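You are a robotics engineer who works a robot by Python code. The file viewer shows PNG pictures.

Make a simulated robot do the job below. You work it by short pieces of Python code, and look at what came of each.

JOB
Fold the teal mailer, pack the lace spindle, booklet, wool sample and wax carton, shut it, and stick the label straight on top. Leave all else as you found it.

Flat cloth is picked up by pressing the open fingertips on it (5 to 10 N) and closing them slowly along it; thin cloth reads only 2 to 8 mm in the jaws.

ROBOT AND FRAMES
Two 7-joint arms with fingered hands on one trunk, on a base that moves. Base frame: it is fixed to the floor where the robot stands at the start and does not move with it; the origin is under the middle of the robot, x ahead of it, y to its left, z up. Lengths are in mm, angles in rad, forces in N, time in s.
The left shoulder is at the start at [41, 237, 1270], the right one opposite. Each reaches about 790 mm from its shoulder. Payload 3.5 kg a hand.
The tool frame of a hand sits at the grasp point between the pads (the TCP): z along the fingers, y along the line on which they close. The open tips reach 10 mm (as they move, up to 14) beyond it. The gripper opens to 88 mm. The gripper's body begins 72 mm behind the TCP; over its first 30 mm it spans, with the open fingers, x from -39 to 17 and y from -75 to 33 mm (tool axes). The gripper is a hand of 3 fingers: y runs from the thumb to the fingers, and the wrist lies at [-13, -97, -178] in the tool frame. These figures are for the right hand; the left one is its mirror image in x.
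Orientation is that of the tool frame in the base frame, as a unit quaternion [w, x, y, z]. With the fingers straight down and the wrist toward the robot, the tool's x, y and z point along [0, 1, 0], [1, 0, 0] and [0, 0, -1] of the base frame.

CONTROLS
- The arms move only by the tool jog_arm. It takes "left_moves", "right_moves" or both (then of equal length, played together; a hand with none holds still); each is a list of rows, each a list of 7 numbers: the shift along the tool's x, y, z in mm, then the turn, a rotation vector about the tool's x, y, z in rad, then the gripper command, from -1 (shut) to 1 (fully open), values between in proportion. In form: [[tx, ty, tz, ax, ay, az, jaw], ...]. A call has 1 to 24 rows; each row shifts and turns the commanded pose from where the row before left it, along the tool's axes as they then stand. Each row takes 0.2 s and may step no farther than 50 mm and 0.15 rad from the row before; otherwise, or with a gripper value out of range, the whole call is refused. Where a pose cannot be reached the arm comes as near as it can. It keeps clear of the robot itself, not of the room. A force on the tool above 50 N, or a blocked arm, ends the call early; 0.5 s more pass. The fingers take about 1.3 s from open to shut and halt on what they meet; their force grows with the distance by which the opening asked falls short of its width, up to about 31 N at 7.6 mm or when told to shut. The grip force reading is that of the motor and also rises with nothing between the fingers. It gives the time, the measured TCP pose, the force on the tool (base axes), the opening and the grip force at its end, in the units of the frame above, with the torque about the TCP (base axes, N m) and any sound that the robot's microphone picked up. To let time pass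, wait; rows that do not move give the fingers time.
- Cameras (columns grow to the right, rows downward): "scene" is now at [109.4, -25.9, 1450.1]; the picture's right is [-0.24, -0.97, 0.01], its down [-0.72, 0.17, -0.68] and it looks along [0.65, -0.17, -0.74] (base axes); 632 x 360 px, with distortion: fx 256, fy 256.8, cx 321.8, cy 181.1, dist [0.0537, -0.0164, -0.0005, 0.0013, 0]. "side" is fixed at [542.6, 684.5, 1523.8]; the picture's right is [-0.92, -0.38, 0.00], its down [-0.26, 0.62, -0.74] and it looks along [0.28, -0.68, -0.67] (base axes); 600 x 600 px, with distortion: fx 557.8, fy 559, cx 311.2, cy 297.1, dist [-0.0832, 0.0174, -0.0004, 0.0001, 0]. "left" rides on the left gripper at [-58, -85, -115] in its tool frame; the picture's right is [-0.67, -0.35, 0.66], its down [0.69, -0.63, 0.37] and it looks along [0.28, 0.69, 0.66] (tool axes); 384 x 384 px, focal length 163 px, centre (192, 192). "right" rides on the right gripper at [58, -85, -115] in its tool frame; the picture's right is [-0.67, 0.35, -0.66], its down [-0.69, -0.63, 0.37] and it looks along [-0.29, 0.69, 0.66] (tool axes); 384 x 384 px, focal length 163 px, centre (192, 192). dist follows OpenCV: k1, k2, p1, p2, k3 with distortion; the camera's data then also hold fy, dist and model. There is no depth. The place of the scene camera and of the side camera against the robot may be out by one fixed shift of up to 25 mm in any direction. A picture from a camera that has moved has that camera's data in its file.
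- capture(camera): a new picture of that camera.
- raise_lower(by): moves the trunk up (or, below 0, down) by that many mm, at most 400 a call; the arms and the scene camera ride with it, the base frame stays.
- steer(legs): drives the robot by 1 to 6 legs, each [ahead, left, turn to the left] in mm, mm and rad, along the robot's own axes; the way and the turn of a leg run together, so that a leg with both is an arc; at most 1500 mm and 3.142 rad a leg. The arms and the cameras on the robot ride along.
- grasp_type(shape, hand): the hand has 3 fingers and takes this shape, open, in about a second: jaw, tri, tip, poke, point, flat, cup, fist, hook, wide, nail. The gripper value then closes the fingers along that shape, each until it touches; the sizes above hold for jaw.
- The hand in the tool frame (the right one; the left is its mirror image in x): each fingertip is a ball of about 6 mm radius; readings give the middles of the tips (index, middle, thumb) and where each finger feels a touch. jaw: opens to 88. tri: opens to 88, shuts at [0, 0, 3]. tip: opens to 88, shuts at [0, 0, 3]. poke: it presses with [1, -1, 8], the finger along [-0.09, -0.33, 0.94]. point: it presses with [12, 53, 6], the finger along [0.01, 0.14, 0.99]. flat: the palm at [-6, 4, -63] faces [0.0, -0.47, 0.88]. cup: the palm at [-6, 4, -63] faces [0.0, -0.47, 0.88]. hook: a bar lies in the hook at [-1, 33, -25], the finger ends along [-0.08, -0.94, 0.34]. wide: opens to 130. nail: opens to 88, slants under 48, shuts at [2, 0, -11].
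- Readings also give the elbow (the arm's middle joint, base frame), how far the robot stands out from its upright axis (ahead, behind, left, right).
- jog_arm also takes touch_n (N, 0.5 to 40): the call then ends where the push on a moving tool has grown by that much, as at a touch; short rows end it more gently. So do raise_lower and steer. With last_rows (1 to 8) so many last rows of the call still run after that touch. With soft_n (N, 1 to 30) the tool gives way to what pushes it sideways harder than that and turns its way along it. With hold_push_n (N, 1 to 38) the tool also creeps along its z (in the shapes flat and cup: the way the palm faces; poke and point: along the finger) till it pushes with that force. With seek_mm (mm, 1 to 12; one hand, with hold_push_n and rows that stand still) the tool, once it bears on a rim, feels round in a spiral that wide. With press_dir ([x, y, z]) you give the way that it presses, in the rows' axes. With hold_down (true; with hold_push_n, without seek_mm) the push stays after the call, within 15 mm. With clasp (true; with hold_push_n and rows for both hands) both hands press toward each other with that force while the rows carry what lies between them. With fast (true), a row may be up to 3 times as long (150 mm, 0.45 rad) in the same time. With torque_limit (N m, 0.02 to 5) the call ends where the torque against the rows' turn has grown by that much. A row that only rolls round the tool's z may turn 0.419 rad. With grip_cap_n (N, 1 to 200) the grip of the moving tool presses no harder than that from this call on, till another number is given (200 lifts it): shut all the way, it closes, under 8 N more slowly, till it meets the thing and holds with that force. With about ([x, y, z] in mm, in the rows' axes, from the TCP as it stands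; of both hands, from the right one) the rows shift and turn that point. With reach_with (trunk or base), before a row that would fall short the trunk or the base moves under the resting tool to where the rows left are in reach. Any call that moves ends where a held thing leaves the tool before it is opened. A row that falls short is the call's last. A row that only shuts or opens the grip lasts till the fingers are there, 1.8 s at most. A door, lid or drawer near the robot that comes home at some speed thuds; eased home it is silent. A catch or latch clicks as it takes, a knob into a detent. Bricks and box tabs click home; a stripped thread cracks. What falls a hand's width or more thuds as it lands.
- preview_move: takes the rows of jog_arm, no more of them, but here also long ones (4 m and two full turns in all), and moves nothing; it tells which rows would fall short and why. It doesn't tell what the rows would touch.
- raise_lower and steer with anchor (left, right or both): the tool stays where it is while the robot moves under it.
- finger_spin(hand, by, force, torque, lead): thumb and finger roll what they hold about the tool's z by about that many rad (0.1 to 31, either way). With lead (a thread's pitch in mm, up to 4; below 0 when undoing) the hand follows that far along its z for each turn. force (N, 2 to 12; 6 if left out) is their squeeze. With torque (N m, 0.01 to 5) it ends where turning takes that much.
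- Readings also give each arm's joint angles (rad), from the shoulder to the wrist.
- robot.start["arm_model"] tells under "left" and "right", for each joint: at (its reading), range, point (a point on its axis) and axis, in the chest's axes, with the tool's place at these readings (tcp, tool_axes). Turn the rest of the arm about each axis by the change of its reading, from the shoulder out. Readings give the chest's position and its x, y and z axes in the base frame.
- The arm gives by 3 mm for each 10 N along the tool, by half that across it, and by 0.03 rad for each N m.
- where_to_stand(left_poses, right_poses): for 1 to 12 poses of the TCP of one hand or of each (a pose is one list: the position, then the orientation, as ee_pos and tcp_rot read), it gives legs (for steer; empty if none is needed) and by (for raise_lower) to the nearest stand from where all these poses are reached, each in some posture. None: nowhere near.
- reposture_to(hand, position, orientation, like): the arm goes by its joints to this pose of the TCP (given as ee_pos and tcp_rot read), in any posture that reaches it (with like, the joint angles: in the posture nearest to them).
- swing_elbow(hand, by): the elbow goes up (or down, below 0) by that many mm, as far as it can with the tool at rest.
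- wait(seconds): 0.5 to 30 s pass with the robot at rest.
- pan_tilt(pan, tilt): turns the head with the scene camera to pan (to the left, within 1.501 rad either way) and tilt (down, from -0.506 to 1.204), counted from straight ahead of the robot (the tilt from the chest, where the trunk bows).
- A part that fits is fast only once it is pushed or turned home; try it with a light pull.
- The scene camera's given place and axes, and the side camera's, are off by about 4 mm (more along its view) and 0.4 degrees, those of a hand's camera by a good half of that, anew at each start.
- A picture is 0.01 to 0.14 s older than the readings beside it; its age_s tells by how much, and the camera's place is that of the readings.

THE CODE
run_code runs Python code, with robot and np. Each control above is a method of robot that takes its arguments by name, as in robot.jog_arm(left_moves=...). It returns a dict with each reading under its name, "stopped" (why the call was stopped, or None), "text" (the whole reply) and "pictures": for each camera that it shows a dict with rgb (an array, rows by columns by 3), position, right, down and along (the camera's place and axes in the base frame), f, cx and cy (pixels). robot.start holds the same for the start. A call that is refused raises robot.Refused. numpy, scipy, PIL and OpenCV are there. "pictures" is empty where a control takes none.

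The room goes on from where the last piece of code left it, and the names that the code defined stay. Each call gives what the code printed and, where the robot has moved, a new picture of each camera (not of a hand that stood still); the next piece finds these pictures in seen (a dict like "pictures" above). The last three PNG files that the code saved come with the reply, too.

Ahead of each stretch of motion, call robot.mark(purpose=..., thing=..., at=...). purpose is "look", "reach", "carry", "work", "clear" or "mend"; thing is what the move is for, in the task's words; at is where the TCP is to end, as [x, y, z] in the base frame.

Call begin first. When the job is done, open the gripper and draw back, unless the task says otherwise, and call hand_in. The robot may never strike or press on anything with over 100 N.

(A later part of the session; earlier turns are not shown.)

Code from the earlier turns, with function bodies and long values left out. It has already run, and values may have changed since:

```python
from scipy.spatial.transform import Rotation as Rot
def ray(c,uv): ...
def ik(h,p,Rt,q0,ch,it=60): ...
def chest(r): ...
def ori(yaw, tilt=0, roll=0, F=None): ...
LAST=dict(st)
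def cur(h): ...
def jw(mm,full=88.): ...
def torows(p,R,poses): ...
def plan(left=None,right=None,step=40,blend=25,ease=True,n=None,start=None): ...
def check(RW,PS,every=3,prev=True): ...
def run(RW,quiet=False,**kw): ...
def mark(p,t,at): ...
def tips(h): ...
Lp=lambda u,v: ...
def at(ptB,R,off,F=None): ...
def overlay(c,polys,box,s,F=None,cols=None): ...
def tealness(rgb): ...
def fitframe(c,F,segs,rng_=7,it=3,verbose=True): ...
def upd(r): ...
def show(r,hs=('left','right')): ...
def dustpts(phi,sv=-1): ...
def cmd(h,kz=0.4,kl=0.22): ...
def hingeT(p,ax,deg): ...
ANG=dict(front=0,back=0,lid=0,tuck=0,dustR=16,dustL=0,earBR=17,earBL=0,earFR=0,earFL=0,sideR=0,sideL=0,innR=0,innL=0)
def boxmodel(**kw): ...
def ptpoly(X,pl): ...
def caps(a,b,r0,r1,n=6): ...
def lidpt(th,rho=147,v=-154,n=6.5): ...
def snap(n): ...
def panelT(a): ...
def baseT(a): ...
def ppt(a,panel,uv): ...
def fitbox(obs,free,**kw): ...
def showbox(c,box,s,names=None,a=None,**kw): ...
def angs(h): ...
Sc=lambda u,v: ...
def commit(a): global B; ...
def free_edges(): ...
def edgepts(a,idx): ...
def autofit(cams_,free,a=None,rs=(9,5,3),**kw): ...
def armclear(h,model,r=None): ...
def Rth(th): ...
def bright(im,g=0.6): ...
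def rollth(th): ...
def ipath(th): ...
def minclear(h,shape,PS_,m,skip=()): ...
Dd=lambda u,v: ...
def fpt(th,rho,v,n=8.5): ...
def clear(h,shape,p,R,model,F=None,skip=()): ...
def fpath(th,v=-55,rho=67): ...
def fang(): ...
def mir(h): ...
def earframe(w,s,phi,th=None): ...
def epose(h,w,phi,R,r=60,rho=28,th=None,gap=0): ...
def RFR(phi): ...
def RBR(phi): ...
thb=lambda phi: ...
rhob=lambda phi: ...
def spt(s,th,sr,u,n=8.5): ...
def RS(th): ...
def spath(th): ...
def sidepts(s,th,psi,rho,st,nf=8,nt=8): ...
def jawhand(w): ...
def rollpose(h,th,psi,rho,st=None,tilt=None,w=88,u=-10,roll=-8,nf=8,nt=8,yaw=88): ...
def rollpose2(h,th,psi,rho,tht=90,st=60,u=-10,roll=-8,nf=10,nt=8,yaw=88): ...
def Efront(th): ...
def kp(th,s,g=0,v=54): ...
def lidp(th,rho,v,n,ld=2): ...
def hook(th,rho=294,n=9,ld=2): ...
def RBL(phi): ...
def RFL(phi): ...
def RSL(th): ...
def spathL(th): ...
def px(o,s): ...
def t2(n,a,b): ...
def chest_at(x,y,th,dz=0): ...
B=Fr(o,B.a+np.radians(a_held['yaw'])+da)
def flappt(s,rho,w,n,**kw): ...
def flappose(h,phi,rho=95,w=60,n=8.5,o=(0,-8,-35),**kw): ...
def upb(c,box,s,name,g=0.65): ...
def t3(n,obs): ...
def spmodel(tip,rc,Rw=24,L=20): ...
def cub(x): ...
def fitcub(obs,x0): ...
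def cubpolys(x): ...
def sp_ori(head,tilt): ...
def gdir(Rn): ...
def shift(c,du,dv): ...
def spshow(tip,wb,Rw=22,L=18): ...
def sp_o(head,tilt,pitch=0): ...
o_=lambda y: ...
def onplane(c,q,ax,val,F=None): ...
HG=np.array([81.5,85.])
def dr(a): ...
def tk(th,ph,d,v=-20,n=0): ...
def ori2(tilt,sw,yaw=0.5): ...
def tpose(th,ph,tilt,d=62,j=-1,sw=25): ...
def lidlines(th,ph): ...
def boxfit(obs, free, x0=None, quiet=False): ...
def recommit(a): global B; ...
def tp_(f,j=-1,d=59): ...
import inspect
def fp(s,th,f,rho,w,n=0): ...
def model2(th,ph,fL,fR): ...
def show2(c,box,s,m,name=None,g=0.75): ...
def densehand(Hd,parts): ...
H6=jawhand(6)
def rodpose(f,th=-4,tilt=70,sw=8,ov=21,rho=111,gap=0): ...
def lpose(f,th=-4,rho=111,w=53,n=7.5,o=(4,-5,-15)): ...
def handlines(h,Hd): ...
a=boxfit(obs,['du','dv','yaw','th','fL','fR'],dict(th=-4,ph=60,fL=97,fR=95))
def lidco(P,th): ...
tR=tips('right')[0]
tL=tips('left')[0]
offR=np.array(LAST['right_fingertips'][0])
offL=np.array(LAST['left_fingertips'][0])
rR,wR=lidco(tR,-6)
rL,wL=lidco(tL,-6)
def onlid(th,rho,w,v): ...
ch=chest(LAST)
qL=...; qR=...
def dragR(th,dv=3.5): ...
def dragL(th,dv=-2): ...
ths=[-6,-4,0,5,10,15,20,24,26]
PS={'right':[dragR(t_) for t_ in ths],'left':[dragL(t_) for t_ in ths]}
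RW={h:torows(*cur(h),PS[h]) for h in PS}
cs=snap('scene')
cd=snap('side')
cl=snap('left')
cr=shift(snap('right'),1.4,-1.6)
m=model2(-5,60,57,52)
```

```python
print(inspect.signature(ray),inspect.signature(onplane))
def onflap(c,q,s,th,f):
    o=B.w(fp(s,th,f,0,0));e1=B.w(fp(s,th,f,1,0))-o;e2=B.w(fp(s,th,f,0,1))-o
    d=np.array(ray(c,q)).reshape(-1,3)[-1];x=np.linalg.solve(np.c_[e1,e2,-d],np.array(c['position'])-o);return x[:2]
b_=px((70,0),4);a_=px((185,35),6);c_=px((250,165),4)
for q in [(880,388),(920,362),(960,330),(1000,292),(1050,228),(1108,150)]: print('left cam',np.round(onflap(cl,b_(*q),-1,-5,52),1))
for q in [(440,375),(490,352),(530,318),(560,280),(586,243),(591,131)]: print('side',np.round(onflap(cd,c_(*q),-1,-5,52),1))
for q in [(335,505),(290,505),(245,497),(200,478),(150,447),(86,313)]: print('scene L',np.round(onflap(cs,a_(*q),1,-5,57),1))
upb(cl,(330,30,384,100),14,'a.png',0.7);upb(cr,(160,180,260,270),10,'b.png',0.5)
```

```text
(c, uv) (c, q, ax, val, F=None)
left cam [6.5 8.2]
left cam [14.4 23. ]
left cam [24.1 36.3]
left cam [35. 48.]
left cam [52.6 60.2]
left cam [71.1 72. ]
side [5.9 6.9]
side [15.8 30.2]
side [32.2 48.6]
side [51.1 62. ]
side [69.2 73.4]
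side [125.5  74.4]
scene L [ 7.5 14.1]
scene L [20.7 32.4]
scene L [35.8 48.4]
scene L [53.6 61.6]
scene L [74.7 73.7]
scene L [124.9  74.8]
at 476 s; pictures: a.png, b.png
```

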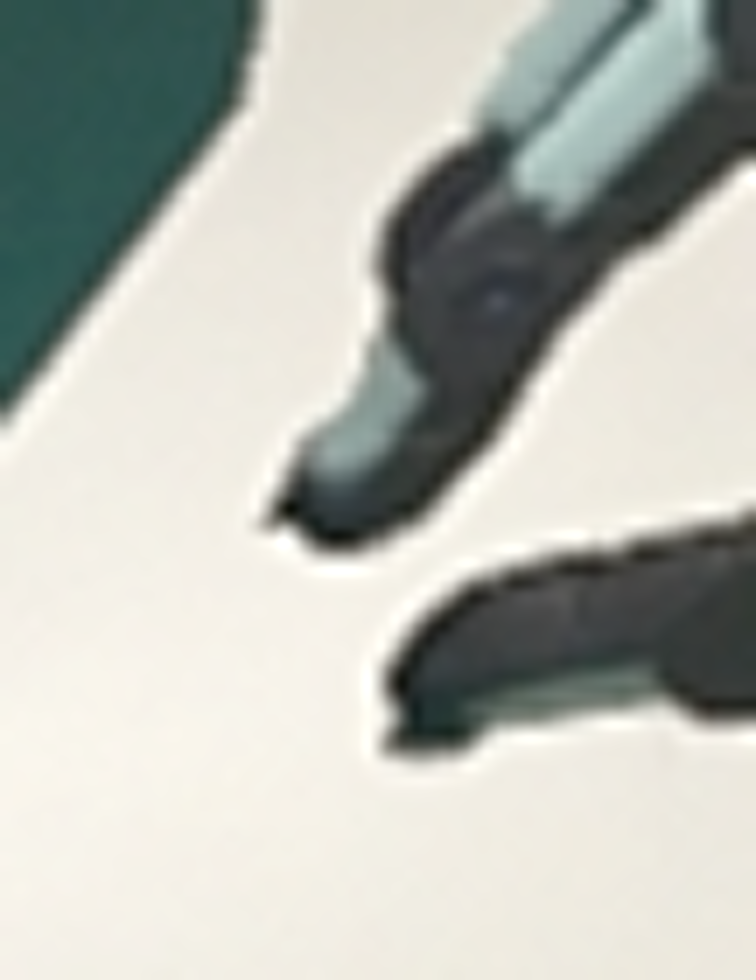

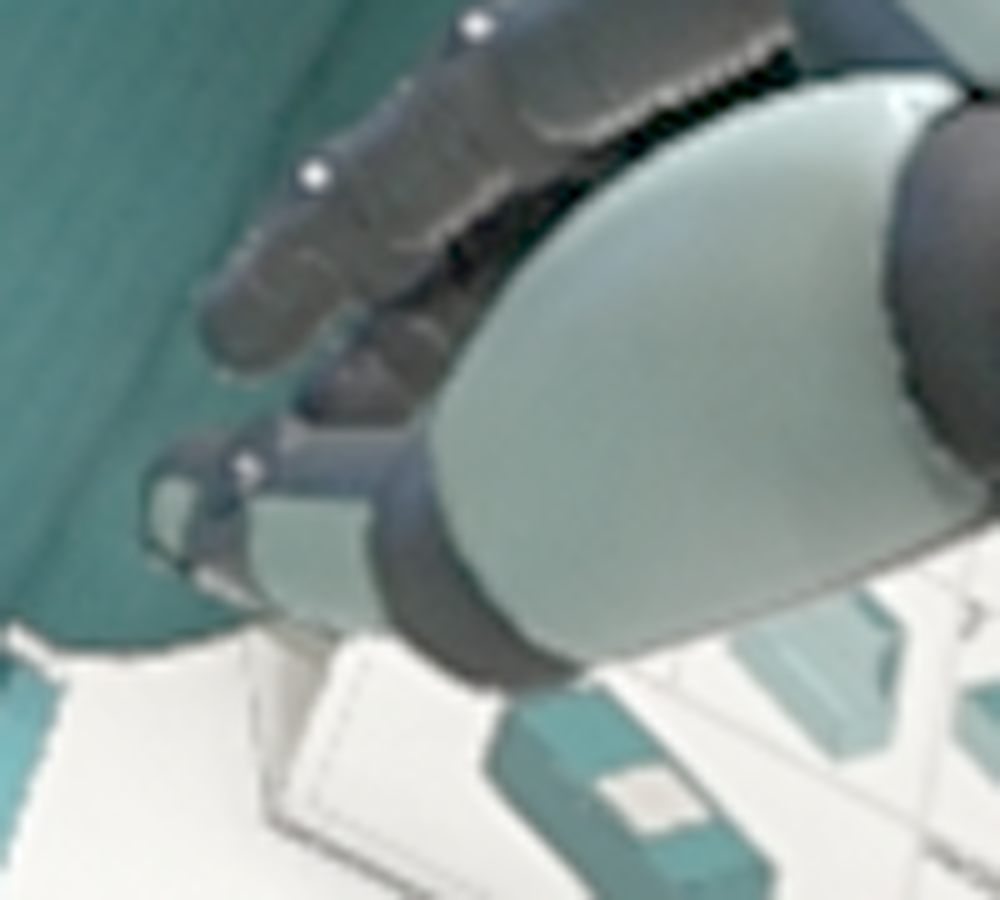

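```python
FE=[(3,0),(7,13),(14,24),(21,33),(35,48),(53,61),(70,74.5),(126,74.5),(152,0),(3,0)]
ANG.update(lid=-5,dustL=57,dustR=52,tuck=60)
def lidax(th,s=-1):
    a,b=dr(th),dr(th+90);return np.array([[a[0],0,a[1]],[b[0],0,b[1]],[0,-s,0]]).T   # columns rho,w,inward in B
WG=66.;YG=WG/2+6.3
GT=np.array([0,-YG,1.5]);GI=np.array([4.6,YG,3.]);HG66=jawhand(WG)
def RG(th,beta,y=(66.7,-27,25)):
    y=np.array(y,float);y/=np.linalg.norm(y);z0_=np.array([y[1],-y[0],0]);z0_/=np.linalg.norm(z0_)
    z1=np.array([0,0,1.])-y*y[2];z1/=np.linalg.norm(z1);z=np.cos(np.radians(beta))*z0_+np.sin(np.radians(beta))*z1
    A=lidax(th);y,z=A@y,A@z;return B.R@np.c_[np.cross(y,z),y,z]
def tuckco(P,th,ph):
    d=np.array([P[0],P[2]])-HG-159*dr(th);return round(d@dr(th+ph),1),round(d@dr(th+ph-90),1),round(P[1],1)
def Gsq(f,beta=40,rho=115,w=50,n=7.8,th=-5):
    R=RG(th,beta);return at(fp(-1,th,f,rho,w,n),R,GT),R,jw(WG)
def Garc(th,dl,beta=40,d=28,n=6,v=-102.5,ph=60):
    R=RG(th-dl,beta);return at(tk(th,ph,d,v=v,n=n),R,GI),R,jw(WG)
ch=chest(LAST)
for beta in (28,40,52):
    print('beta',beta);qR=np.array(LAST['right_joint angles'])
    for f in (52,70,94):
        p,R,_=Gsq(f,beta);qR,e1,_,pR=ik('right',p,R,qR,ch)
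        print(' f',f,B.l(p),round(e1,1),np.round(qR*57.3),'idx',tuckco(B.l(p+R@GI),-5,60),'mid',tuckco(B.l(p+R@[-9.6,YG,3]),-5,60),clear('right',HG66,p,R,model2(-5,60,57,f)))
    for th,dl in ((-5,0),(15,5),(35,11),(56,18)):
        p,R,_=Garc(th,dl,beta);qR,e1,_,pR=ik('right',p,R,qR,ch);tt=B.l(p+R@GT)
        print(' th',th,B.l(p),round(e1,1),np.round(qR*57.3),'thumb',np.round(lidco(tt,th)),tt[1:],'wr',B.l(pR[5]),'elb',B.l(pR[3]),clear('right',HG66,p,R,model2(th,60,95,94)))
```

```text
beta 28
 f 52 [  72.9 -151.2  236.5] 0.0 [ 85.  67. -97. 117. -28. -56. 145.] idx (np.float64(18.9), np.float64(16.5), np.float64(-133.1)) mid (np.float64(12.8), np.float64(21.5), np.float64(-145.0)) {'palm': '43 tuck', 'wrist': '52 dustR', 'cam': '94 dustR', 'index': '12 tuck', 'middle': '23 lid', 'thumb': '-5 dustR'}
 f 70 [  63.2 -138.7  237.3] 0.0 [ 85.  65. -97. 119. -25. -59. 142.] idx (np.float64(27.3), np.float64(11.6), np.float64(-120.6)) mid (np.float64(21.2), np.float64(16.6), np.float64(-132.5)) {'palm': '35 tuck', 'wrist': '56 dustR', 'cam': '95 dustR', 'index': '3 tuck', 'middle': '11 tuck', 'thumb': '-0 dustR'}
 f 94 [  57.1 -118.6  237.8] 0.0 [ 86.  62. -96. 120. -21. -62. 140.] idx (np.float64(32.6), np.float64(8.5), np.float64(-100.5)) mid (np.float64(26.5), np.float64(13.5), np.float64(-112.3)) {'palm': '20 tuck', 'wrist': '65 dustR', 'cam': '100 dustR', 'index': '-2 tuck', 'middle': '5 tuck', 'thumb': '-0 dustR'}
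 th -5 [  59.4 -120.6  233.1] 0.1 [ 85.  62. -96. 119. -22. -61. 141.] thumb [111.  48.] [-132.8  199.3] wr [-102.8 -241.8  247.9] elb [-182.4 -486.9  374.8] {'palm': '20 tuck', 'wrist': '64 dustR', 'cam': '98 dustR', 'index': '-4 tuck', 'middle': '3 tuck', 'thumb': '2 dustR'}
 th 15 [   7.  -120.6  217.2] 0.0 [ 75.  60. -98. 124. -37. -79. 140.] thumb [113.  54.] [-132.8  180.4] wr [-153.4 -241.8  189.5] elb [-189.2 -491.5  326.9] {'palm': '20 tuck', 'wrist': '68 dustR', 'cam': '76 front', 'index': '-3 tuck', 'middle': '2 tuck', 'thumb': '2 dustR'}
 th 35 [ -37.4 -120.6  183.5] 0.0 [  66.   54. -101.  119.  -53.  -92.  141.] thumb [117.  60.] [-132.8  146.2] wr [-186.3 -241.8  117.8] elb [-197.1 -483.   273.5] {'palm': '20 tuck', 'wrist': '64 sideR', 'cam': '63 front', 'index': '-2 tuck', 'middle': '2 tuck', 'thumb': '3 dustR'}
 th 56 [ -68.9 -120.6  132.9] 0.0 [  57.   46. -104.  105.  -67. -104.  145.] thumb [122.  67.] [-132.8   97.4] wr [-197.5 -241.8   33.2] elb [-210.5 -462.   217.3] {'palm': '21 tuck', 'wrist': '40 table', 'cam': '40 table', 'index': '-2 tuck', 'middle': '1 tuck', 'thumb': '3 dustR'}
beta 40
 f 52 [  73.1 -151.4  236.4] 0.0 [ 82.  69. -94. 112. -50. -42. 164.] idx (np.float64(19.8), np.float64(16.4), np.float64(-133.4)) mid (np.float64(11.3), np.float64(21.2), np.float64(-143.7)) {'palm': '47 dustR', 'wrist': '55 dustR', 'cam': '94 dustR', 'index': '12 tuck', 'middle': '21 lid', 'thumb': '-1 dustR'}
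 f 70 [  63.4 -138.9  237.3] 0.0 [ 83.  68. -94. 114. -46. -44. 160.] idx (np.float64(28.3), np.float64(11.6), np.float64(-120.9)) mid (np.float64(19.7), np.float64(16.4), np.float64(-131.2)) {'palm': '42 tuck', 'wrist': '61 dustR', 'cam': '96 dustR', 'index': '3 tuck', 'middle': '10 tuck', 'thumb': '-0 dustR'}
 f 94 [  57.3 -118.8  237.8] 0.0 [ 84.  65. -95. 115. -40. -46. 156.] idx (np.float64(33.5), np.float64(8.5), np.float64(-100.8)) mid (np.float64(25.0), np.float64(13.3), np.float64(-111.0)) {'palm': '26 tuck', 'wrist': '70 dustR', 'cam': '103 dustR', 'index': '-0 tuck', 'middle': '5 tuck', 'thumb': '-0 dustR'}
 th -5 [  60.4 -120.5  232.6] 0.1 [ 83.  65. -95. 114. -42. -46. 157.] thumb [110.  47.] [-132.5  198.7] wr [ -76.9 -269.5  245.5] elb [-192.8 -499.8  372.3] {'palm': '25 tuck', 'wrist': '69 dustR', 'cam': '101 dustR', 'index': '-3 tuck', 'middle': '3 tuck', 'thumb': '1 dustR'}
 th 15 [   8.1 -120.5  216.9] 0.0 [ 74.  64. -95. 120. -52. -63. 153.] thumb [113.  53.] [-132.5  180.1] wr [-127.7 -269.5  193.9] elb [-202.3 -508.3  335.1] {'palm': '25 tuck', 'wrist': '72 dustR', 'cam': '86 sideR', 'index': '-2 tuck', 'middle': '2 tuck', 'thumb': '2 dustR'}
 th 35 [ -36.2 -120.5  183.5] 0.0 [ 65.  59. -98. 118. -66. -77. 151.] thumb [116.  59.] [-132.5  146.1] wr [-162.5 -269.5  128.2] elb [-209.1 -503.6  288.1] {'palm': '26 tuck', 'wrist': '74 sideR', 'cam': '70 front', 'index': '-2 tuck', 'middle': '1 tuck', 'thumb': '2 dustR'}
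 th 56 [ -67.8 -120.5  133.2] 0.0 [  57.   52. -100.  106.  -79.  -90.  152.] thumb [121.  67.] [-132.5   97.6] wr [-176.9 -269.5   49.1] elb [-217.4 -484.9  234.8] {'palm': '27 tuck', 'wrist': '34 table', 'cam': '42 table', 'index': '-2 tuck', 'middle': '-0 tuck', 'thumb': '3 dustR'}
beta 52
 f 52 [  73.3 -151.6  236.4] 0.0 [ 36.  43. -22. 102. -84.  21. 139.] idx (np.float64(20.7), np.float64(16.4), np.float64(-133.8)) mid (np.float64(10.1), np.float64(20.8), np.float64(-142.1)) {'palm': '51 dustR', 'wrist': '59 dustR', 'cam': '95 dustR', 'index': '12 tuck', 'middle': '20 lid', 'thumb': '-0 dustR'}
 f 70 [  63.6 -139.1  237.3] 0.1 [ 37.  44. -26. 105. -89.  17. 147.] idx (np.float64(29.2), np.float64(11.6), np.float64(-121.3)) mid (np.float64(18.5), np.float64(16.0), np.float64(-129.6)) {'palm': '49 tuck', 'wrist': '66 dustR', 'cam': '99 dustR', 'index': '3 tuck', 'middle': '9 tuck', 'thumb': '-0 dustR'}
 f 94 [  57.5 -119.   237.8] 0.0 [  39.   45.  -30.  107. -101.   13.  162.] idx (np.float64(34.4), np.float64(8.5), np.float64(-101.2)) mid (np.float64(23.8), np.float64(12.9), np.float64(-109.5)) {'palm': '30 tuck', 'wrist': '76 dustR', 'cam': '107 dustR', 'index': '0 tuck', 'middle': '5 tuck', 'thumb': '-0 dustR'}
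 th -5 [  61.3 -120.3  232. ] 0.1 [ 39.  45. -32. 105. -95.  11. 157.] thumb [110.  46.] [-132.1  198.2] wr [ -47.  -291.8  239. ] elb [-254.4 -483.   184.7] {'palm': '30 tuck', 'wrist': '75 dustR', 'cam': '105 dustR', 'index': '-3 tuck', 'middle': '2 tuck', 'thumb': '1 dustR'}
 th 15 [   9.2 -120.3  216.6] 0.1 [ 23.  32. -19. 112. -78.  20. 110.] thumb [112.  52.] [-132.1  179.7] wr [ -97.1 -291.9  195.3] elb [-322.9 -448.3  111.1] {'palm': '30 tuck', 'wrist': '77 dustR', 'cam': '98 sideR', 'index': '-2 tuck', 'middle': '1 tuck', 'thumb': '1 dustR'}
 th 35 [ -35.1 -120.3  183.4] 0.0 [ 10.  18. -12. 112. -70.  39.  68.] thumb [116.  59.] [-132.1  146. ] wr [-133.1 -291.9  137.1] elb [-393.1 -391.7   66.4] {'palm': '31 tuck', 'wrist': '80 dustR', 'cam': '79 sideR', 'index': '-2 tuck', 'middle': '0 tuck', 'thumb': '2 dustR'}
 th 56 [ -66.7 -120.3  133.5] 0.2 [  4.  11. -10. 103. -65.  60.  32.] thumb [121.  66.] [-132.1   97.7] wr [-150.6 -292.    64.8] elb [-429.7 -359.7   55.5] {'palm': '32 tuck', 'wrist': '28 table', 'cam': '42 table', 'index': '-2 tuck', 'middle': '-1 tuck', 'thumb': '2 dustR'}
at 476 s; pictures: none, as the robot has not moved
```

```python
WG=60.;YG=WG/2+6.3
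GT=np.array([0,-YG,1.5]);GI=np.array([4.6,YG,3.]);HG66=jawhand(WG)
def RG(th,beta,y=(58,-36,25)):
    y=np.array(y,float);y/=np.linalg.norm(y);z0_=np.array([y[1],-y[0],0]);z0_/=np.linalg.norm(z0_)
    z1=np.array([0,0,1.])-y*y[2];z1/=np.linalg.norm(z1);z=np.cos(np.radians(beta))*z0_+np.sin(np.radians(beta))*z1
    A=lidax(th);y,z=A@y,A@z;return B.R@np.c_[np.cross(y,z),y,z]
def Gsq(f,beta=30,rho=116,w=49,n=7.3,th=-5):
    R=RG(th,beta);return at(fp(-1,th,f,rho,w,n),R,GT),R,jw(WG)
def Garc(th,dl,beta=30,d=21,n=5,v=-100.5,ph=60):
    R=RG(th-dl,beta);return at(tk(th,ph,d,v=v,n=n),R,GI),R,jw(WG)
qR=np.array(LAST['right_joint angles'])
for f in (52,70,96):
    p,R,_=Gsq(f);qR,e1,_,pR=ik('right',p,R,qR,ch)
    print(' f',f,B.l(p),round(e1,1),np.round(qR*57.3),'idx',tuckco(B.l(p+R@GI),-5,60),'mid',tuckco(B.l(p+R@[-9.6,YG,3]),-5,60),clear('right',HG66,p,R,model2(-5,60,57,f)))
for th,dl in ((-5,0),(15,2),(35,4),(54,8)):
    p,R,_=Garc(th,dl);qR,e1,_,pR=ik('right',p,R,qR,ch);tt=B.l(p+R@GT)
    print(' th',th,B.l(p),round(e1,1),np.round(qR*57.3),'thumb',np.round(lidco(tt,th)),tt[1:],'wr',B.l(pR[5]),'elb',B.l(pR[3]),clear('right',HG66,p,R,model2(th,60,95,96)))
preR=Gsq(50,n=15)
def lpose(f,th=-5,rho=112,w=45,n=7,o=(3,-5,-17)):
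    R=ori(*o);return at(fp(1,th,f,rho,w,n),R,[-4.4,50.1,2.2]),R,1.0
preL=lpose(56,n=13)
from scipy.spatial.transform import Slerp
def rmix(Ra,Rb,t): return Slerp([0,1],Rot.from_matrix([Ra,Rb]))(t).as_matrix()
Rr0=cur('right')[1];Rl0=cur('left')[1]
wr=[(B.w([0,-186,208]),rmix(Rr0,preR[1],.55),jw(40)),(B.w([52,-178,236]),preR[1],jw(WG)),preR]
wl=[(B.w([-45,186,186]),rmix(Rl0,preL[1],.6),1.0),(B.w([-6,186,203]),preL[1],1.0),preL]
RW,PS=plan(left=wl,right=wr,step=22,blend=20)
m=model2(-5,60,57,52)
for (p,R,j),(pl,Rl,jl) in zip(PS['right'],PS['left']): print(B.l(p),round((j+1)*44),clear('right',jawhand((j+1)*44),p,R,m),'\n     L',B.l(pl),clear('left','jaw',pl,Rl,m))
check(RW,PS,3,prev=False)
```

```text
f 52 [  77.2 -150.6  231.8] 0.1 [ 88.  68. -96. 116. -21. -43. 142.] idx (np.float64(6.9), np.float64(12.2), np.float64(-133.0)) mid (np.float64(-0.3), np.float64(16.2), np.float64(-144.6)) {'palm': '43 tuck', 'wrist': '53 dustR', 'cam': '93 dustR', 'index': '8 lid', 'middle': '16 lid', 'thumb': '-4 dustR'}
 f 70 [  67.8 -138.3  232.6] 0.0 [ 89.  67. -96. 118. -18. -46. 140.] idx (np.float64(15.1), np.float64(7.5), np.float64(-120.7)) mid (np.float64(7.9), np.float64(11.5), np.float64(-132.3)) {'palm': '32 tuck', 'wrist': '58 dustR', 'cam': '95 dustR', 'index': '-1 tuck', 'middle': '7 lid', 'thumb': '-1 dustR'}
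 f 96 [  61.9 -116.9  233.1] 0.0 [ 90.  64. -96. 118. -13. -50. 138.] idx (np.float64(20.2), np.float64(4.6), np.float64(-99.2)) mid (np.float64(13.0), np.float64(8.6), np.float64(-110.8)) {'palm': '14 tuck', 'wrist': '67 dustR', 'cam': '100 dustR', 'index': '-4 tuck', 'middle': '0 tuck', 'thumb': '-1 dustR'}
 th -5 [  61.5 -118.1  233.9] 0.0 [ 90.  64. -96. 119. -14. -50. 138.] thumb [117.  50.] [-129.9  205.7] wr [ -90.7 -245.2  277.1] elb [-185.3 -488.6  396.9] {'palm': '15 tuck', 'wrist': '69 dustR', 'cam': '101 dustR', 'index': '-3 tuck', 'middle': '1 tuck', 'thumb': '1 dustR'}
 th 15 [  10.7 -118.1  218.5] 0.0 [ 77.  62. -96. 125. -32. -70. 139.] thumb [118.  52.] [-129.9  185.5] wr [-147.4 -245.2  212.5] elb [-192.3 -497.8  341.9] {'palm': '16 tuck', 'wrist': '69 tuck', 'cam': '94 front', 'index': '-3 tuck', 'middle': '1 tuck', 'thumb': '1 dustR'}
 th 35 [ -31.8 -118.1  186.2] 0.0 [ 66.  56. -99. 120. -53. -86. 140.] thumb [119.  54.] [-129.9  151.8] wr [-180.3 -245.2  131.6] elb [-199.2 -489.5  281.6] {'palm': '16 tuck', 'wrist': '69 tuck', 'cam': '65 front', 'index': '-3 tuck', 'middle': '0 tuck', 'thumb': '1 dustR'}
 th 54 [ -60.8 -118.1  143.2] 0.0 [  58.   48. -102.  108.  -68.  -98.  143.] thumb [122.  58.] [-129.9  110.2] wr [-190.  -245.2   52.1] elb [-209.4 -470.6  229.2] {'palm': '17 tuck', 'wrist': '45 table', 'cam': '42 table', 'index': '-3 tuck', 'middle': '-0 tuck', 'thumb': '1 dustR'}
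[ -16.3 -144.   152.8] 10 {'palm': '69 dustR', 'wrist': '82 sideR', 'cam': '104 front', 'index': '44 dustR', 'middle': '32 dustR', 'thumb': '53 sideR'} 
     L [-60.5 133.7 165. ] {'palm': '49 dustL', 'wrist': '106 dustL', 'cam': '150 tuck', 'index': '40 dustL', 'middle': '26 dustL', 'thumb': '82 front'}
[ -11.6 -156.3  168.9] 19 {'palm': '65 dustR', 'wrist': '102 sideR', 'cam': '113 front', 'index': '32 dustR', 'middle': '21 dustR', 'thumb': '44 dustR'} 
     L [-56.3 147.8 170.6] {'palm': '47 dustL', 'wrist': '108 dustL', 'cam': '150 tuck', 'index': '28 dustL', 'middle': '18 dustL', 'thumb': '87 sideL'}
[  -6.8 -168.5  185. ] 28 {'palm': '66 dustR', 'wrist': '120 dustR', 'cam': '126 front', 'index': '22 dustR', 'middle': '13 dustR', 'thumb': '40 dustR'} 
     L [-52.1 161.9 176.3] {'palm': '48 dustL', 'wrist': '111 dustL', 'cam': '150 tuck', 'index': '18 dustL', 'middle': '17 dustL', 'thumb': '91 dustL'}
[  -1.  -179.7  200.7] 36 {'palm': '71 dustR', 'wrist': '120 dustR', 'cam': '140 sideR', 'index': '14 dustR', 'middle': '10 dustR', 'thumb': '39 dustR'} 
     L [-47.4 175.1 182. ] {'palm': '52 dustL', 'wrist': '115 dustL', 'cam': '150 tuck', 'index': '14 dustL', 'middle': '20 dustL', 'thumb': '91 dustL'}
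[  11.  -183.8  213.4] 44 {'palm': '71 dustR', 'wrist': '113 dustR', 'cam': '149 sideR', 'index': '12 dustR', 'middle': '12 dustR', 'thumb': '33 dustR'} 
     L [-38.9 183.4 187.9] {'palm': '53 dustL', 'wrist': '115 dustL', 'cam': '145 tuck', 'index': '12 dustL', 'middle': '20 dustL', 'thumb': '89 dustL'}
[  28.6 -181.6  223.4] 51 {'palm': '68 dustR', 'wrist': '100 dustR', 'cam': '145 dustR', 'index': '19 dustR', 'middle': '22 dustR', 'thumb': '20 dustR'} 
     L [-26.4 186.  194.1] {'palm': '52 dustL', 'wrist': '111 dustL', 'cam': '135 tuck', 'index': '7 dustL', 'middle': '19 dustL', 'thumb': '82 dustL'}
[  46.6 -177.8  231.7] 58 {'palm': '67 dustR', 'wrist': '89 dustR', 'cam': '130 dustR', 'index': '25 dustR', 'middle': '31 dustR', 'thumb': '9 dustR'} 
     L [-12.6 184.3 199.6] {'palm': '49 dustL', 'wrist': '105 dustL', 'cam': '123 tuck', 'index': '7 dustL', 'middle': '19 dustL', 'thumb': '72 dustL'}
[  64.3 -169.9  233.9] 60 {'palm': '61 dustR', 'wrist': '74 dustR', 'cam': '112 dustR', 'index': '23 tuck', 'middle': '31 dustR', 'thumb': '5 dustR'} 
     L [ -0.3 178.  202.9] {'palm': '45 dustL', 'wrist': '97 dustL', 'cam': '111 tuck', 'index': '9 dustL', 'middle': '20 dustL', 'thumb': '60 dustL'}
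[  77.3 -161.6  232.2] 60 {'palm': '52 dustR', 'wrist': '61 dustR', 'cam': '97 dustR', 'index': '15 lid', 'middle': '25 lid', 'thumb': '5 dustR'} 
     L [  7.8 170.1 203.9] {'palm': '42 dustL', 'wrist': '88 tuck', 'cam': '102 tuck', 'index': '6 dustL', 'middle': '18 dustL', 'thumb': '52 dustL'}
[  83.4 -157.7  231.3] 60 {'palm': '48 dustR', 'wrist': '55 dustR', 'cam': '90 dustR', 'index': '13 lid', 'middle': '24 lid', 'thumb': '6 dustR'} 
     L [ 11.4 166.  204.2] {'palm': '40 dustL', 'wrist': '83 tuck', 'cam': '98 tuck', 'index': '5 dustL', 'middle': '16 dustL', 'thumb': '48 dustL'}
left 2 tcp [-52.1 161.9 176.3] err 0 q [ 43.  76. -30. 126.  91. -77.  81.] elb [-323.6  444.3  312. ] wr [-130.8  234.4  348.8]
left 5 tcp [-26.4 186.  194.1] err 0 q [ 46.  77. -30. 120.  94. -79.  79.] elb [-318.1  443.4  322.4] wr [-109.   251.5  367.6]
left 8 tcp [  7.8 170.1 203.9] err 0 q [ 54.  71. -34. 114.  94. -84.  82.] elb [-282.   423.2  315.5] wr [-76.6 232.1 377.8]
left 9 tcp [ 11.4 166.  204.2] err 0 q [ 55.  70. -35. 113.  93. -85.  82.] elb [-277.1  419.9  314.2] wr [-73.  227.9 378.1]
right 2 tcp [  -6.8 -168.5  185. ] err 0 q [ 72.  68. -93. 133. -13. -78. 146.] elb [-217.2 -523.5  336.6] wr [-182.7 -264.4  217.5]
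right 5 tcp [  28.6 -181.6  223.4] err 0 q [ 83.  76. -96. 128. -20. -53. 143.] elb [-231.4 -536.6  391.1] wr [-131.7 -299.7  262.7]
right 8 tcp [  77.3 -161.6  232.2] err 0 q [ 87.  70. -95. 116. -23. -41. 142.] elb [-206.9 -513.4  396.4] wr [ -74.9 -288.7  275.3]
right 9 tcp [  83.4 -157.7  231.3] err 0 q [ 87.  69. -95. 114. -23. -41. 142.] elb [-202.4 -508.8  394.9] wr [ -68.9 -284.8  274.4]
at 476 s; pictures: none, as the robot has not moved
```

```python
WG=68.;YG=WG/2+6.3
GT=np.array([0,-YG,1.5]);GI=np.array([4.6,YG,3.]);HG66=jawhand(WG)
for f in (52,62,70,80,96):
    p,R,_=Gsq(f,rho=117,w=48)
    print(' f',f,B.l(p),'idx',tuckco(B.l(p+R@GI),-5,60),'mid',tuckco(B.l(p+R@[-9.6,YG,3]),-5,60),clear('right',HG66,p,R,model2(-5,60,57,f)))
preR=Gsq(50,n=15,rho=117,w=48)
wr=[(B.w([2,-190,214]),rmix(Rr0,preR[1],.55),jw(46)),(B.w([54,-181,240]),preR[1],jw(WG)),preR]
wl=[(B.w([-45,187,186]),rmix(Rl0,preL[1],.6),1.0),(B.w([-6,188,203]),preL[1],1.0),preL]
RW,PS=plan(left=wl,right=wr,step=22,blend=20)
print(len(PS['right']),minclear('right',HG66,PS['right'][4:],m),minclear('left','jaw',PS['left'],m))
mark('mend','dust flaps of the teal mailer',preR[0])
r=run(RW)
print(tips('right'),LAST['right_fingertips'],tips('left'),B.l(preR[0]),B.l(preL[0]))
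```

```text
f 52 [  80.3 -148.6  235.7] idx (np.float64(6.5), np.float64(21.0), np.float64(-129.6)) mid (np.float64(-0.7), np.float64(25.0), np.float64(-141.2)) {'palm': '42 tuck', 'wrist': '52 dustR', 'cam': '92 dustR', 'index': '14 tuck', 'middle': '21 lid', 'thumb': '-4 dustR'}
 f 62 [  74.7 -142.3  236.2] idx (np.float64(11.4), np.float64(18.2), np.float64(-123.3)) mid (np.float64(4.1), np.float64(22.2), np.float64(-134.9)) {'palm': '36 tuck', 'wrist': '55 dustR', 'cam': '92 dustR', 'index': '10 tuck', 'middle': '16 lid', 'thumb': '-1 dustR'}
 f 70 [  71.  -136.6  236.5] idx (np.float64(14.5), np.float64(16.4), np.float64(-117.6)) mid (np.float64(7.3), np.float64(20.4), np.float64(-129.2)) {'palm': '31 tuck', 'wrist': '57 dustR', 'cam': '92 dustR', 'index': '8 tuck', 'middle': '13 tuck', 'thumb': '-1 dustR'}
 f 80 [  67.7 -128.9  236.8] idx (np.float64(17.5), np.float64(14.7), np.float64(-109.9)) mid (np.float64(10.2), np.float64(18.7), np.float64(-121.4)) {'palm': '25 tuck', 'wrist': '60 dustR', 'cam': '94 dustR', 'index': '6 tuck', 'middle': '10 tuck', 'thumb': '-1 dustR'}
 f 96 [  65.2 -115.6  237.1] idx (np.float64(19.6), np.float64(13.4), np.float64(-96.6)) mid (np.float64(12.4), np.float64(17.4), np.float64(-108.1)) {'palm': '14 tuck', 'wrist': '65 tuck', 'cam': '98 dustR', 'index': '5 tuck', 'middle': '9 tuck', 'thumb': '-1 dustR'}
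11 {'palm': '49 tuck', 'wrist': '54 dustR', 'cam': '88 dustR', 'index': '18 lid', 'middle': '19 dustR', 'thumb': '6 dustR'} {'palm': '40 dustL', 'wrist': '83 tuck', 'cam': '98 tuck', 'index': '5 dustL', 'middle': '16 dustL', 'thumb': '48 dustL'}
t 478.6 stopped None
  left B [ 10.4 167.6 203.8] F [ 0.9 -0.2  0.2] w 87.7 gf 0.0 elb [-283.1  421.2  316.8] q [ 54.  70. -34. 114.  93. -84.  82.]
  right B [  85.9 -154.9  235.1] F [-0.2 -0.1 -0.4] w 67.0 gf 0.1 elb [-204.9 -509.8  395.1] q [ 88.  69. -95. 115. -21. -41. 141.]
[[ 107.1 -136.2  263.3]
 [ 115.2 -147.4  262.9]
 [  63.6 -167.8  202.6]] [[4.9, 39.6, 2.8], [-8.9, 40.0, 2.6], [0.3, -41.4, 2.0]] [[ 58.8 163.5 200.2]
 [ 59.7 177.4 193. ]
 [-39.8 166.5 207.1]] [  86.5 -155.7  235.2] [ 11.4 166.  204.2]
at 479 s; pictures: scene, right, left, side
```

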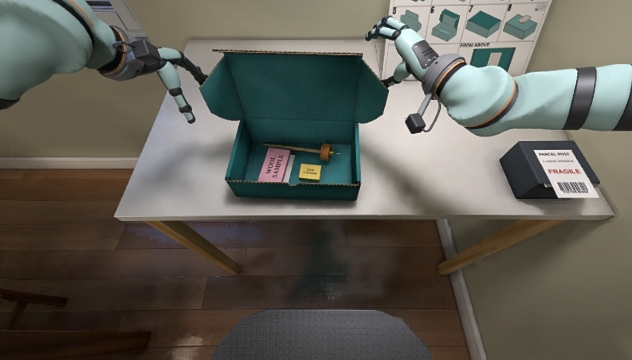

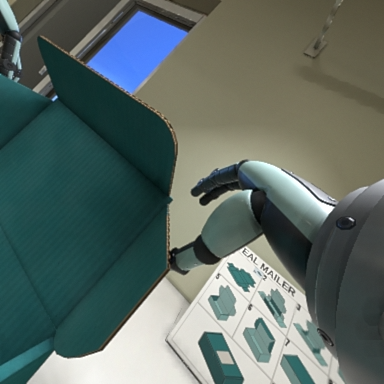

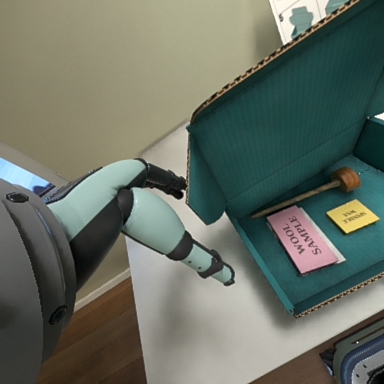

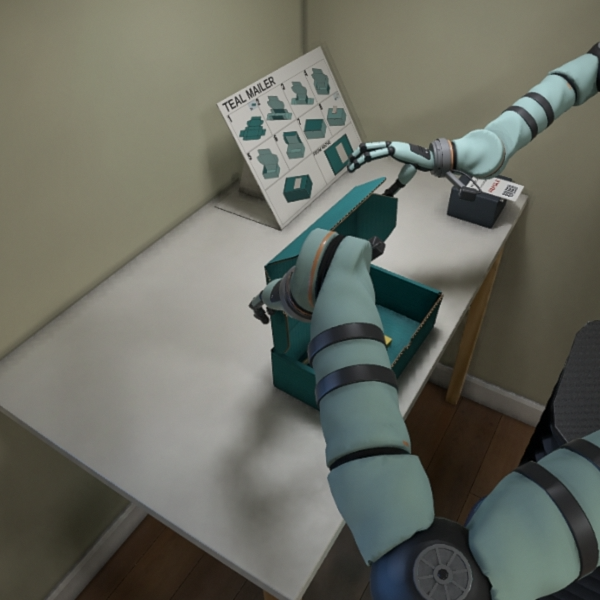

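```python
seq=[(52,57),(59,64),(67,71),(75,78),(83,85),(90,91),(95,94.5),(97,96)]
PS={'right':[Gsq(a,rho=117,w=48) for a,b in seq],'left':[lpose(b) for a,b in seq]}
RW={h:torows(*cur(h),PS[h]) for h in PS}
for h in RW: RW[h]+= [[0,0,0,0,0,0,RW[h][-1][6]]]*2
mark('work','dust flaps of the teal mailer',PS['right'][-1][0])
r=run(RW)
print(tips('right'),tips('left'),B.l(PS['right'][-1][0]),B.l(PS['left'][-1][0]))
cs=snap('scene');cd=snap('side');cl=snap('left');cr=shift(snap('right'),1.4,-1.6)
m=model2(-5,60,96,96)
show2(cs,(200,10,420,210),6,m,'a.png',0.6);show2(cr,(0,60,260,384),3,m,'b.png',0.55);show2(cl,(120,0,384,330),3,m,'c.png',0.6)
```

```text
t 481.1 stopped None
  left B [ -3.8 131.5 205.8] F [-0.2  2.2 -0.2] w 87.9 gf 0.1 elb [-267.1  410.1  314.4] q [ 57.  68. -37. 118.  91. -88.  92.]
     left_mean force [0.58, 2.28, -0.09]
     left_touch [[-8.7, 53.4, 4.7], None, None]
  right B [  65.3 -116.5  236.5] F [ 0.3 -2.2 -0.6] w 66.5 gf 0.1 elb [-187.9 -487.7  395.4] q [ 90.  64. -95. 118. -11. -49. 136.]
     right_mean force [-0.03, -2.31, -0.79]
     right_touch [None, None, [3.9, -39.1, 5.0]]
[[  86.5  -97.4  264.5]
 [  94.6 -108.6  264.1]
 [  42.9 -129.7  204.2]] [[ 46.1 128.2 200.9]
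 [ 45.4 141.8 194.7]
 [-53.9 129.9 209.3]] [  65.1 -114.7  237.1] [ -4.  132.3 205.5]
at 481 s; pictures: scene, right, left, side, a.png, b.png, c.png
```

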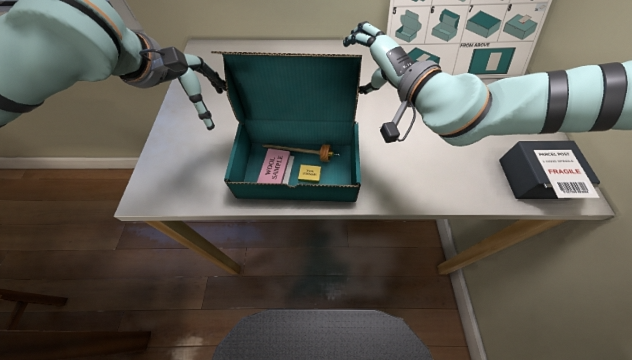

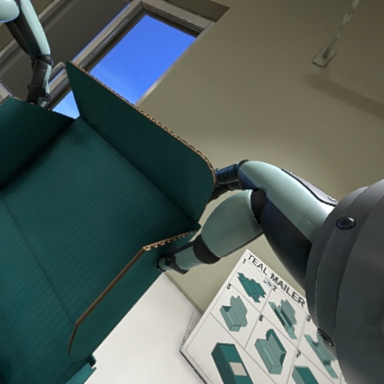

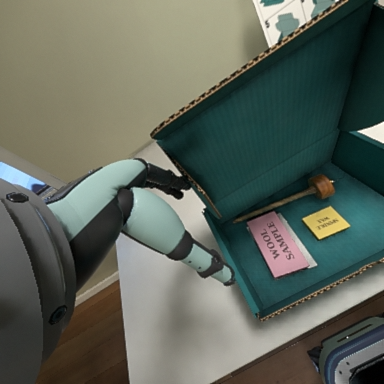

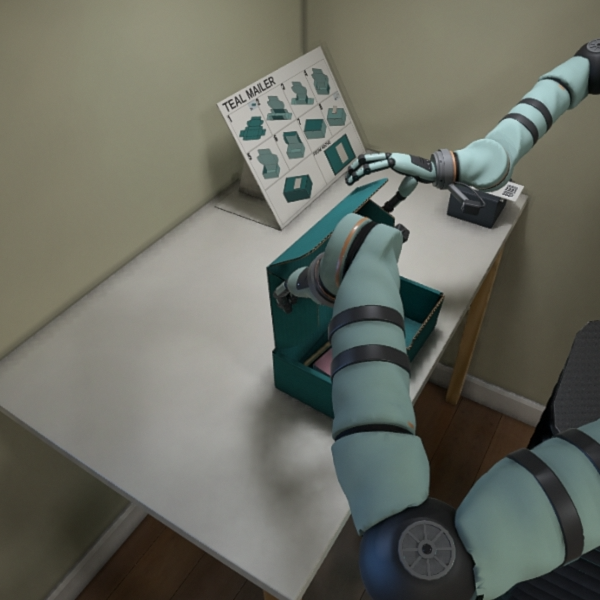

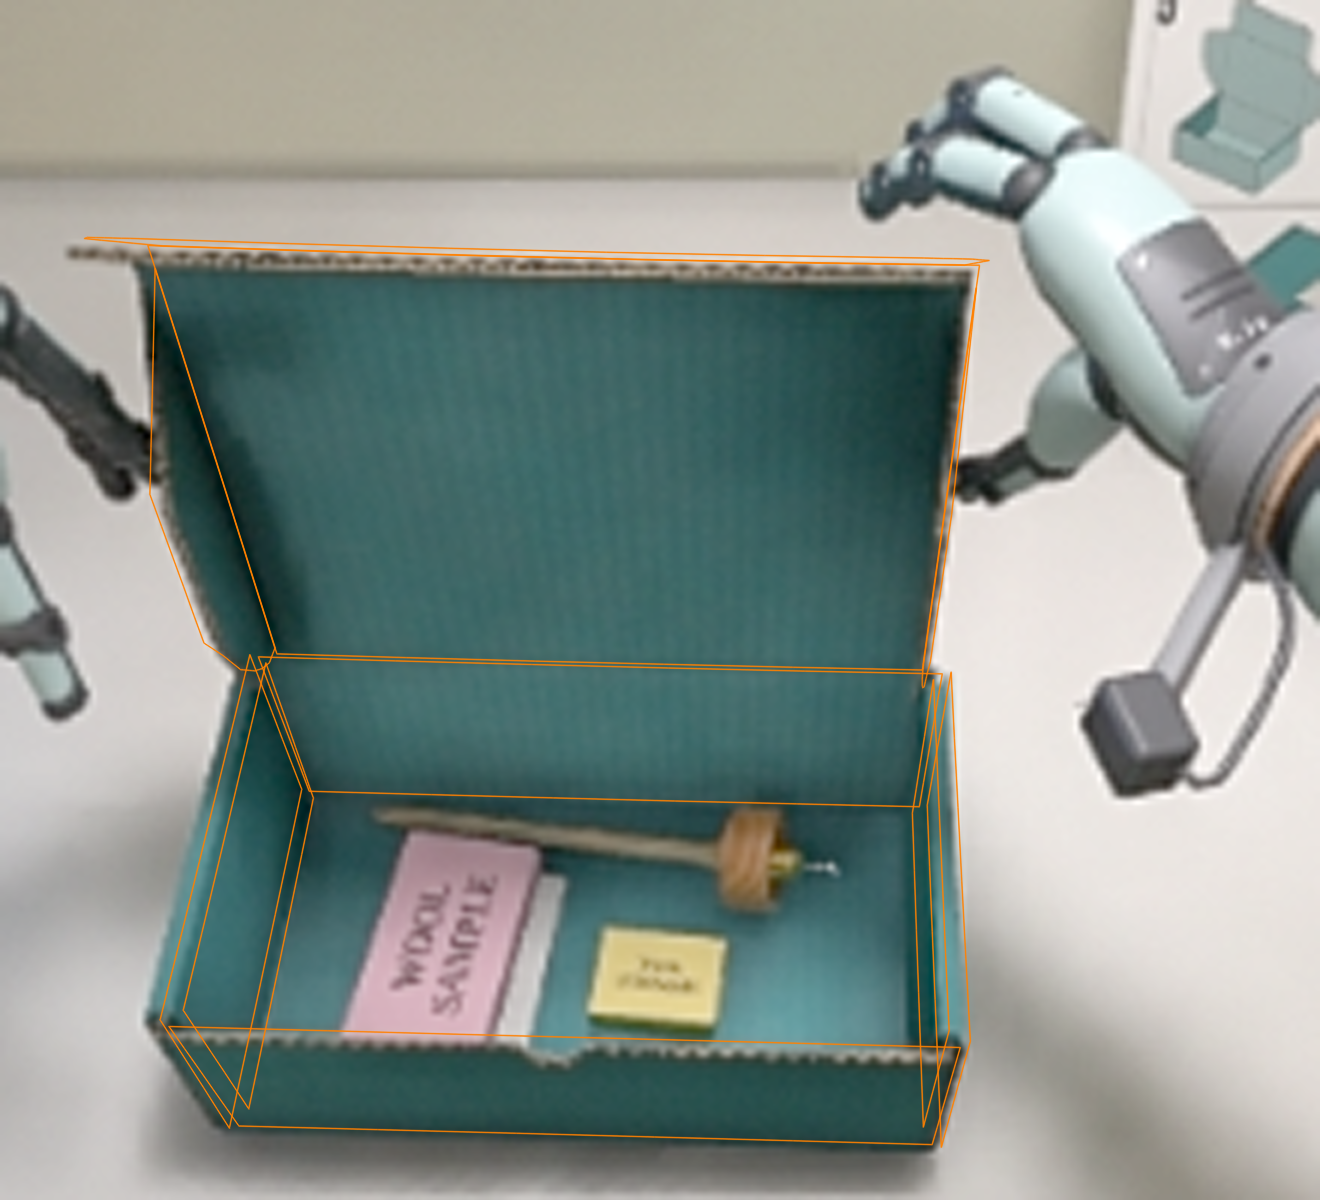

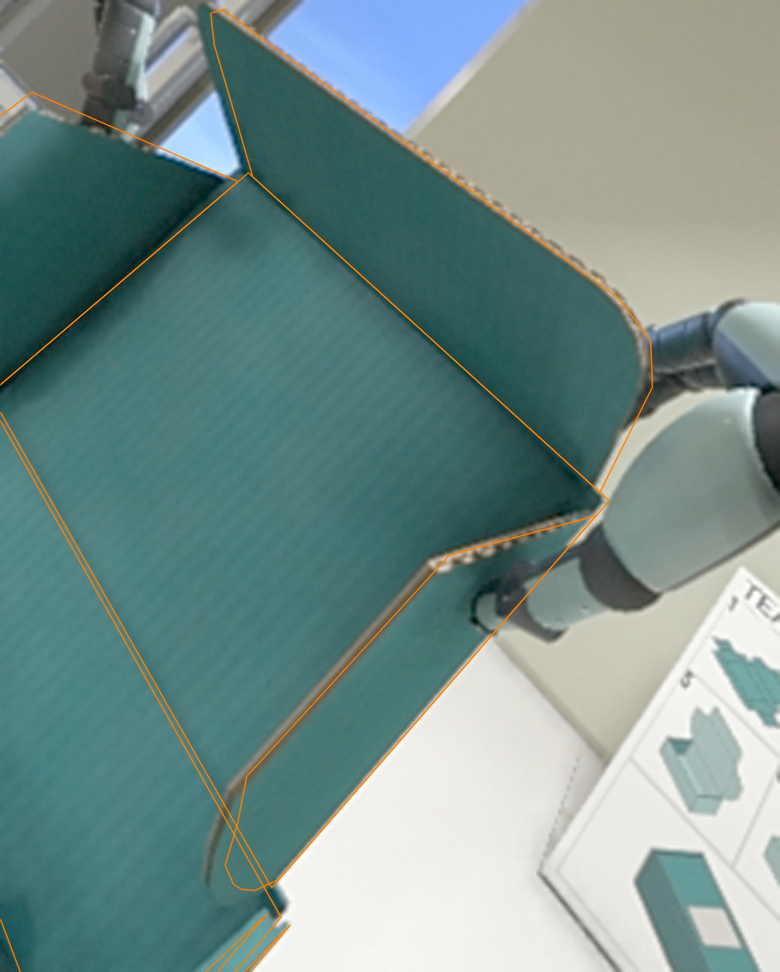

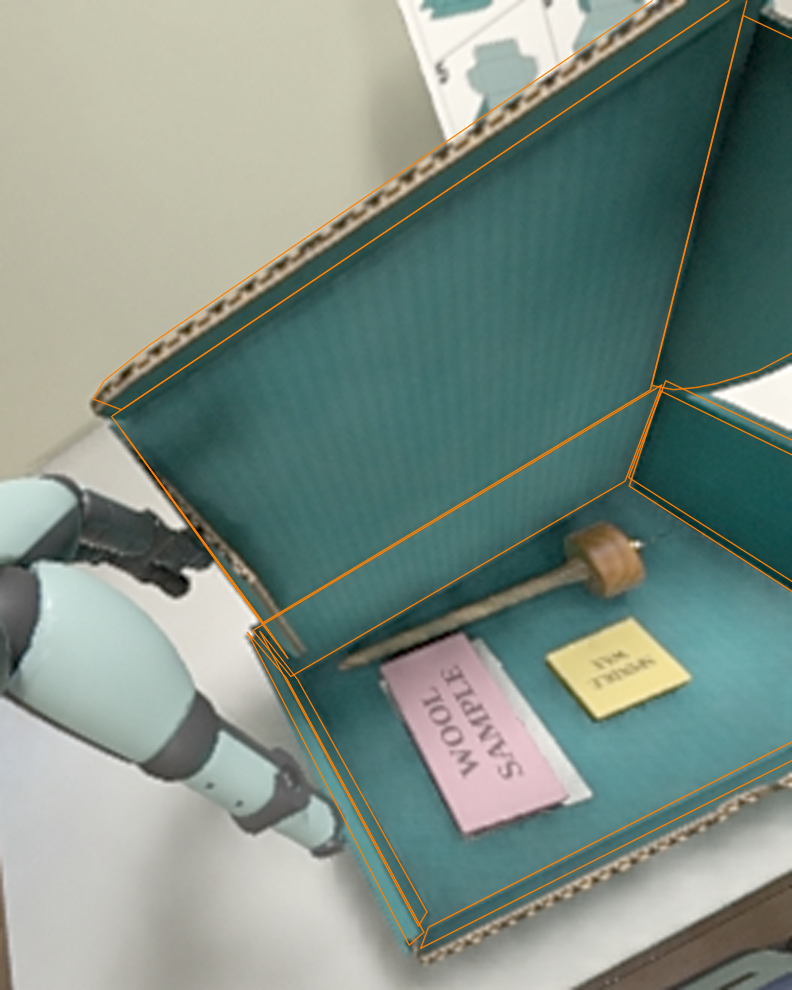

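```python
recommit(dict(du=-2.8,dv=1.2,yaw=0.0))
tI=tips('right')[0];tT=tips('right')[2];tL=tips('left')[0]
print(tuckco(tI,-5,60),lidco(tT,-5),tT,lidco(tL,-5),tL)
GI=np.array(LAST['right_fingertips'][0]);GT=np.array(LAST['right_fingertips'][2]);offL=np.array(LAST['left_fingertips'][0])
d0,n0,v0=tuckco(tI,-5,60);rL,wL=lidco(tL,-5);vL=tL[1]
def GR(th):
    k=np.clip((th+5)/14,0,1);return Garc(th,5*(th+5)/59,d=d0+3*k,n=n0+(5.5-n0)*k,v=v0+0.6)
def GL(th):
    k=(th+5)/59;R=ori(3-10*k,-5,-17-5*k);return at(onlid(th,rL,wL,vL+0.5),R,offL),R,1.0
for th in (-5,9,26,40,54):
    wr,wl=GR(th),GL(th);m=model2(th,60,100,96);tt=B.l(wr[0]+wr[1]@GT)
    print(th,'R',B.l(wr[0]),np.round(lidco(tt,th)),tt,clear('right',HG66,wr[0],wr[1],m));print('     L',B.l(wl[0]),clear('left','jaw',wl[0],wl[1],m))
ths=[-3,0,4,9,14,19,23,26]
PS={'right':[GR(t_) for t_ in ths],'left':[GL(t_) for t_ in ths]}
RW={h:torows(*cur(h),PS[h]) for h in PS}
for h in RW: RW[h]+= [[0,0,0,0,0,0,RW[h][-1][6]]]*2
mark('work','lid of the teal mailer',PS['right'][-1][0])
r=run(RW)
print(tips('right'),tips('left'),B.l(PS['right'][-1][0]),B.l(PS['left'][-1][0]))
cs=snap('scene');cd=snap('side');cl=snap('left');cr=shift(snap('right'),1.4,-1.6)
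m=model2(26,62,100,96)
show2(cs,(190,40,410,210),6,m,'a.png',0.6);show2(cr,(0,60,260,384),3,m,'b.png',0.55);show2(cl,(100,0,384,330),3,m,'c.png',0.6)
```

```text
frame in table [-58.2 -47.2   0. ] -2.1
(np.float64(17.1), np.float64(13.8), np.float64(-98.6)) (np.float64(115.6337669992293), np.float64(46.09240886001571)) [  45.7 -130.9  204.2] (np.float64(112.63622497794493), np.float64(42.5539299420971)) [ 48.9 127.  200.9]
-5 R [  68.2 -116.9  236.3] [115.  46.] [  45.9 -130.   203.9] {'palm': '14 tuck', 'wrist': '65 tuck', 'cam': '96 dustR', 'index': '6 tuck', 'middle': '10 tuck', 'thumb': '0 dustR'}
     L [ -1.  131.1 205.8] {'palm': '26 tuck', 'wrist': '69 tuck', 'cam': '102 tuck', 'index': '0 dustL', 'middle': '13 dustL', 'thumb': '53 tuck'}
9 R [  25.5 -116.9  222.2] [110.  54.] [  11.  -130.   185.6] {'palm': '14 tuck', 'wrist': '68 dustR', 'cam': '102 dustR', 'index': '-2 tuck', 'middle': '2 tuck', 'thumb': '1 dustR'}
     L [-27.8 133.3 194.3] {'palm': '20 tuck', 'wrist': '58 tuck', 'cam': '90 tuck', 'index': '0 dustL', 'middle': '13 dustL', 'thumb': '39 tuck'}
26 R [ -13.  -116.9  199.9] [111.  56.] [ -17.2 -130.   160.8] {'palm': '14 tuck', 'wrist': '69 tuck', 'cam': '70 front', 'index': '-2 tuck', 'middle': '2 tuck', 'thumb': '1 dustR'}
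     L [-55.5 135.9 172.1] {'palm': '23 tuck', 'wrist': '56 tuck', 'cam': '86 tuck', 'index': '0 dustL', 'middle': '13 dustL', 'thumb': '30 tuck'}
40 R [ -38.7 -116.9  173.6] [112.  57.] [ -34.2 -130.   134.5] {'palm': '14 tuck', 'wrist': '56 sideR', 'cam': '61 front', 'index': '-2 tuck', 'middle': '1 tuck', 'thumb': '1 dustR'}
     L [-72.4 138.  148.4] {'palm': '25 tuck', 'wrist': '61 tuck', 'cam': '91 tuck', 'index': '0 dustL', 'middle': '13 dustL', 'thumb': '28 tuck'}
54 R [ -57.3 -116.9  141.6] [113.  58.] [ -44.2 -130.   104.6] {'palm': '14 tuck', 'wrist': '36 table', 'cam': '32 table', 'index': '-2 tuck', 'middle': '1 tuck', 'thumb': '2 dustR'}
     L [-83.1 140.1 121.1] {'palm': '24 lid', 'wrist': '69 tuck', 'cam': '103 tuck', 'index': '0 dustL', 'middle': '13 dustL', 'thumb': '28 tuck'}
t 483.6 stopped None
  left B [-54.9 135.  171.1] F [-0.7  1.4  0.1] w 87.9 gf 0.1 elb [-313.2  435.8  299.6] q [ 44.  73. -32. 128.  88. -78.  85.]
     left_mean force [-0.68, 1.62, 0.38]
     left_touch [[-8.9, 53.6, 4.6], None, None]
  right B [ -12.5 -115.6  201.2] F [ 0.5 -1.3  3.2] w 66.7 gf 2.7 elb [-196.3 -497.6  303.2] q [ 70.  58. -97. 124. -45. -80. 138.]
     right_mean force [0.42, -1.32, 3.15]
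     right_touch [[4.7, 35.9, 5.0], [-8.5, 34.4, 5.0], [2.6, -32.5, 5.6]]
[[  -5.8  -96.8  236.6]
 [   0.5 -109.   237.9]
 [ -14.4 -126.7  169.8]] [[  -5.6  126.5  166.5]
 [  -4.9  139.8  159.7]
 [-104.9  138.7  174.6]] [ -13.  -116.9  199.9] [-55.5 135.9 172.1]
at 484 s; pictures: scene, right, left, side, a.png, b.png, c.png
```

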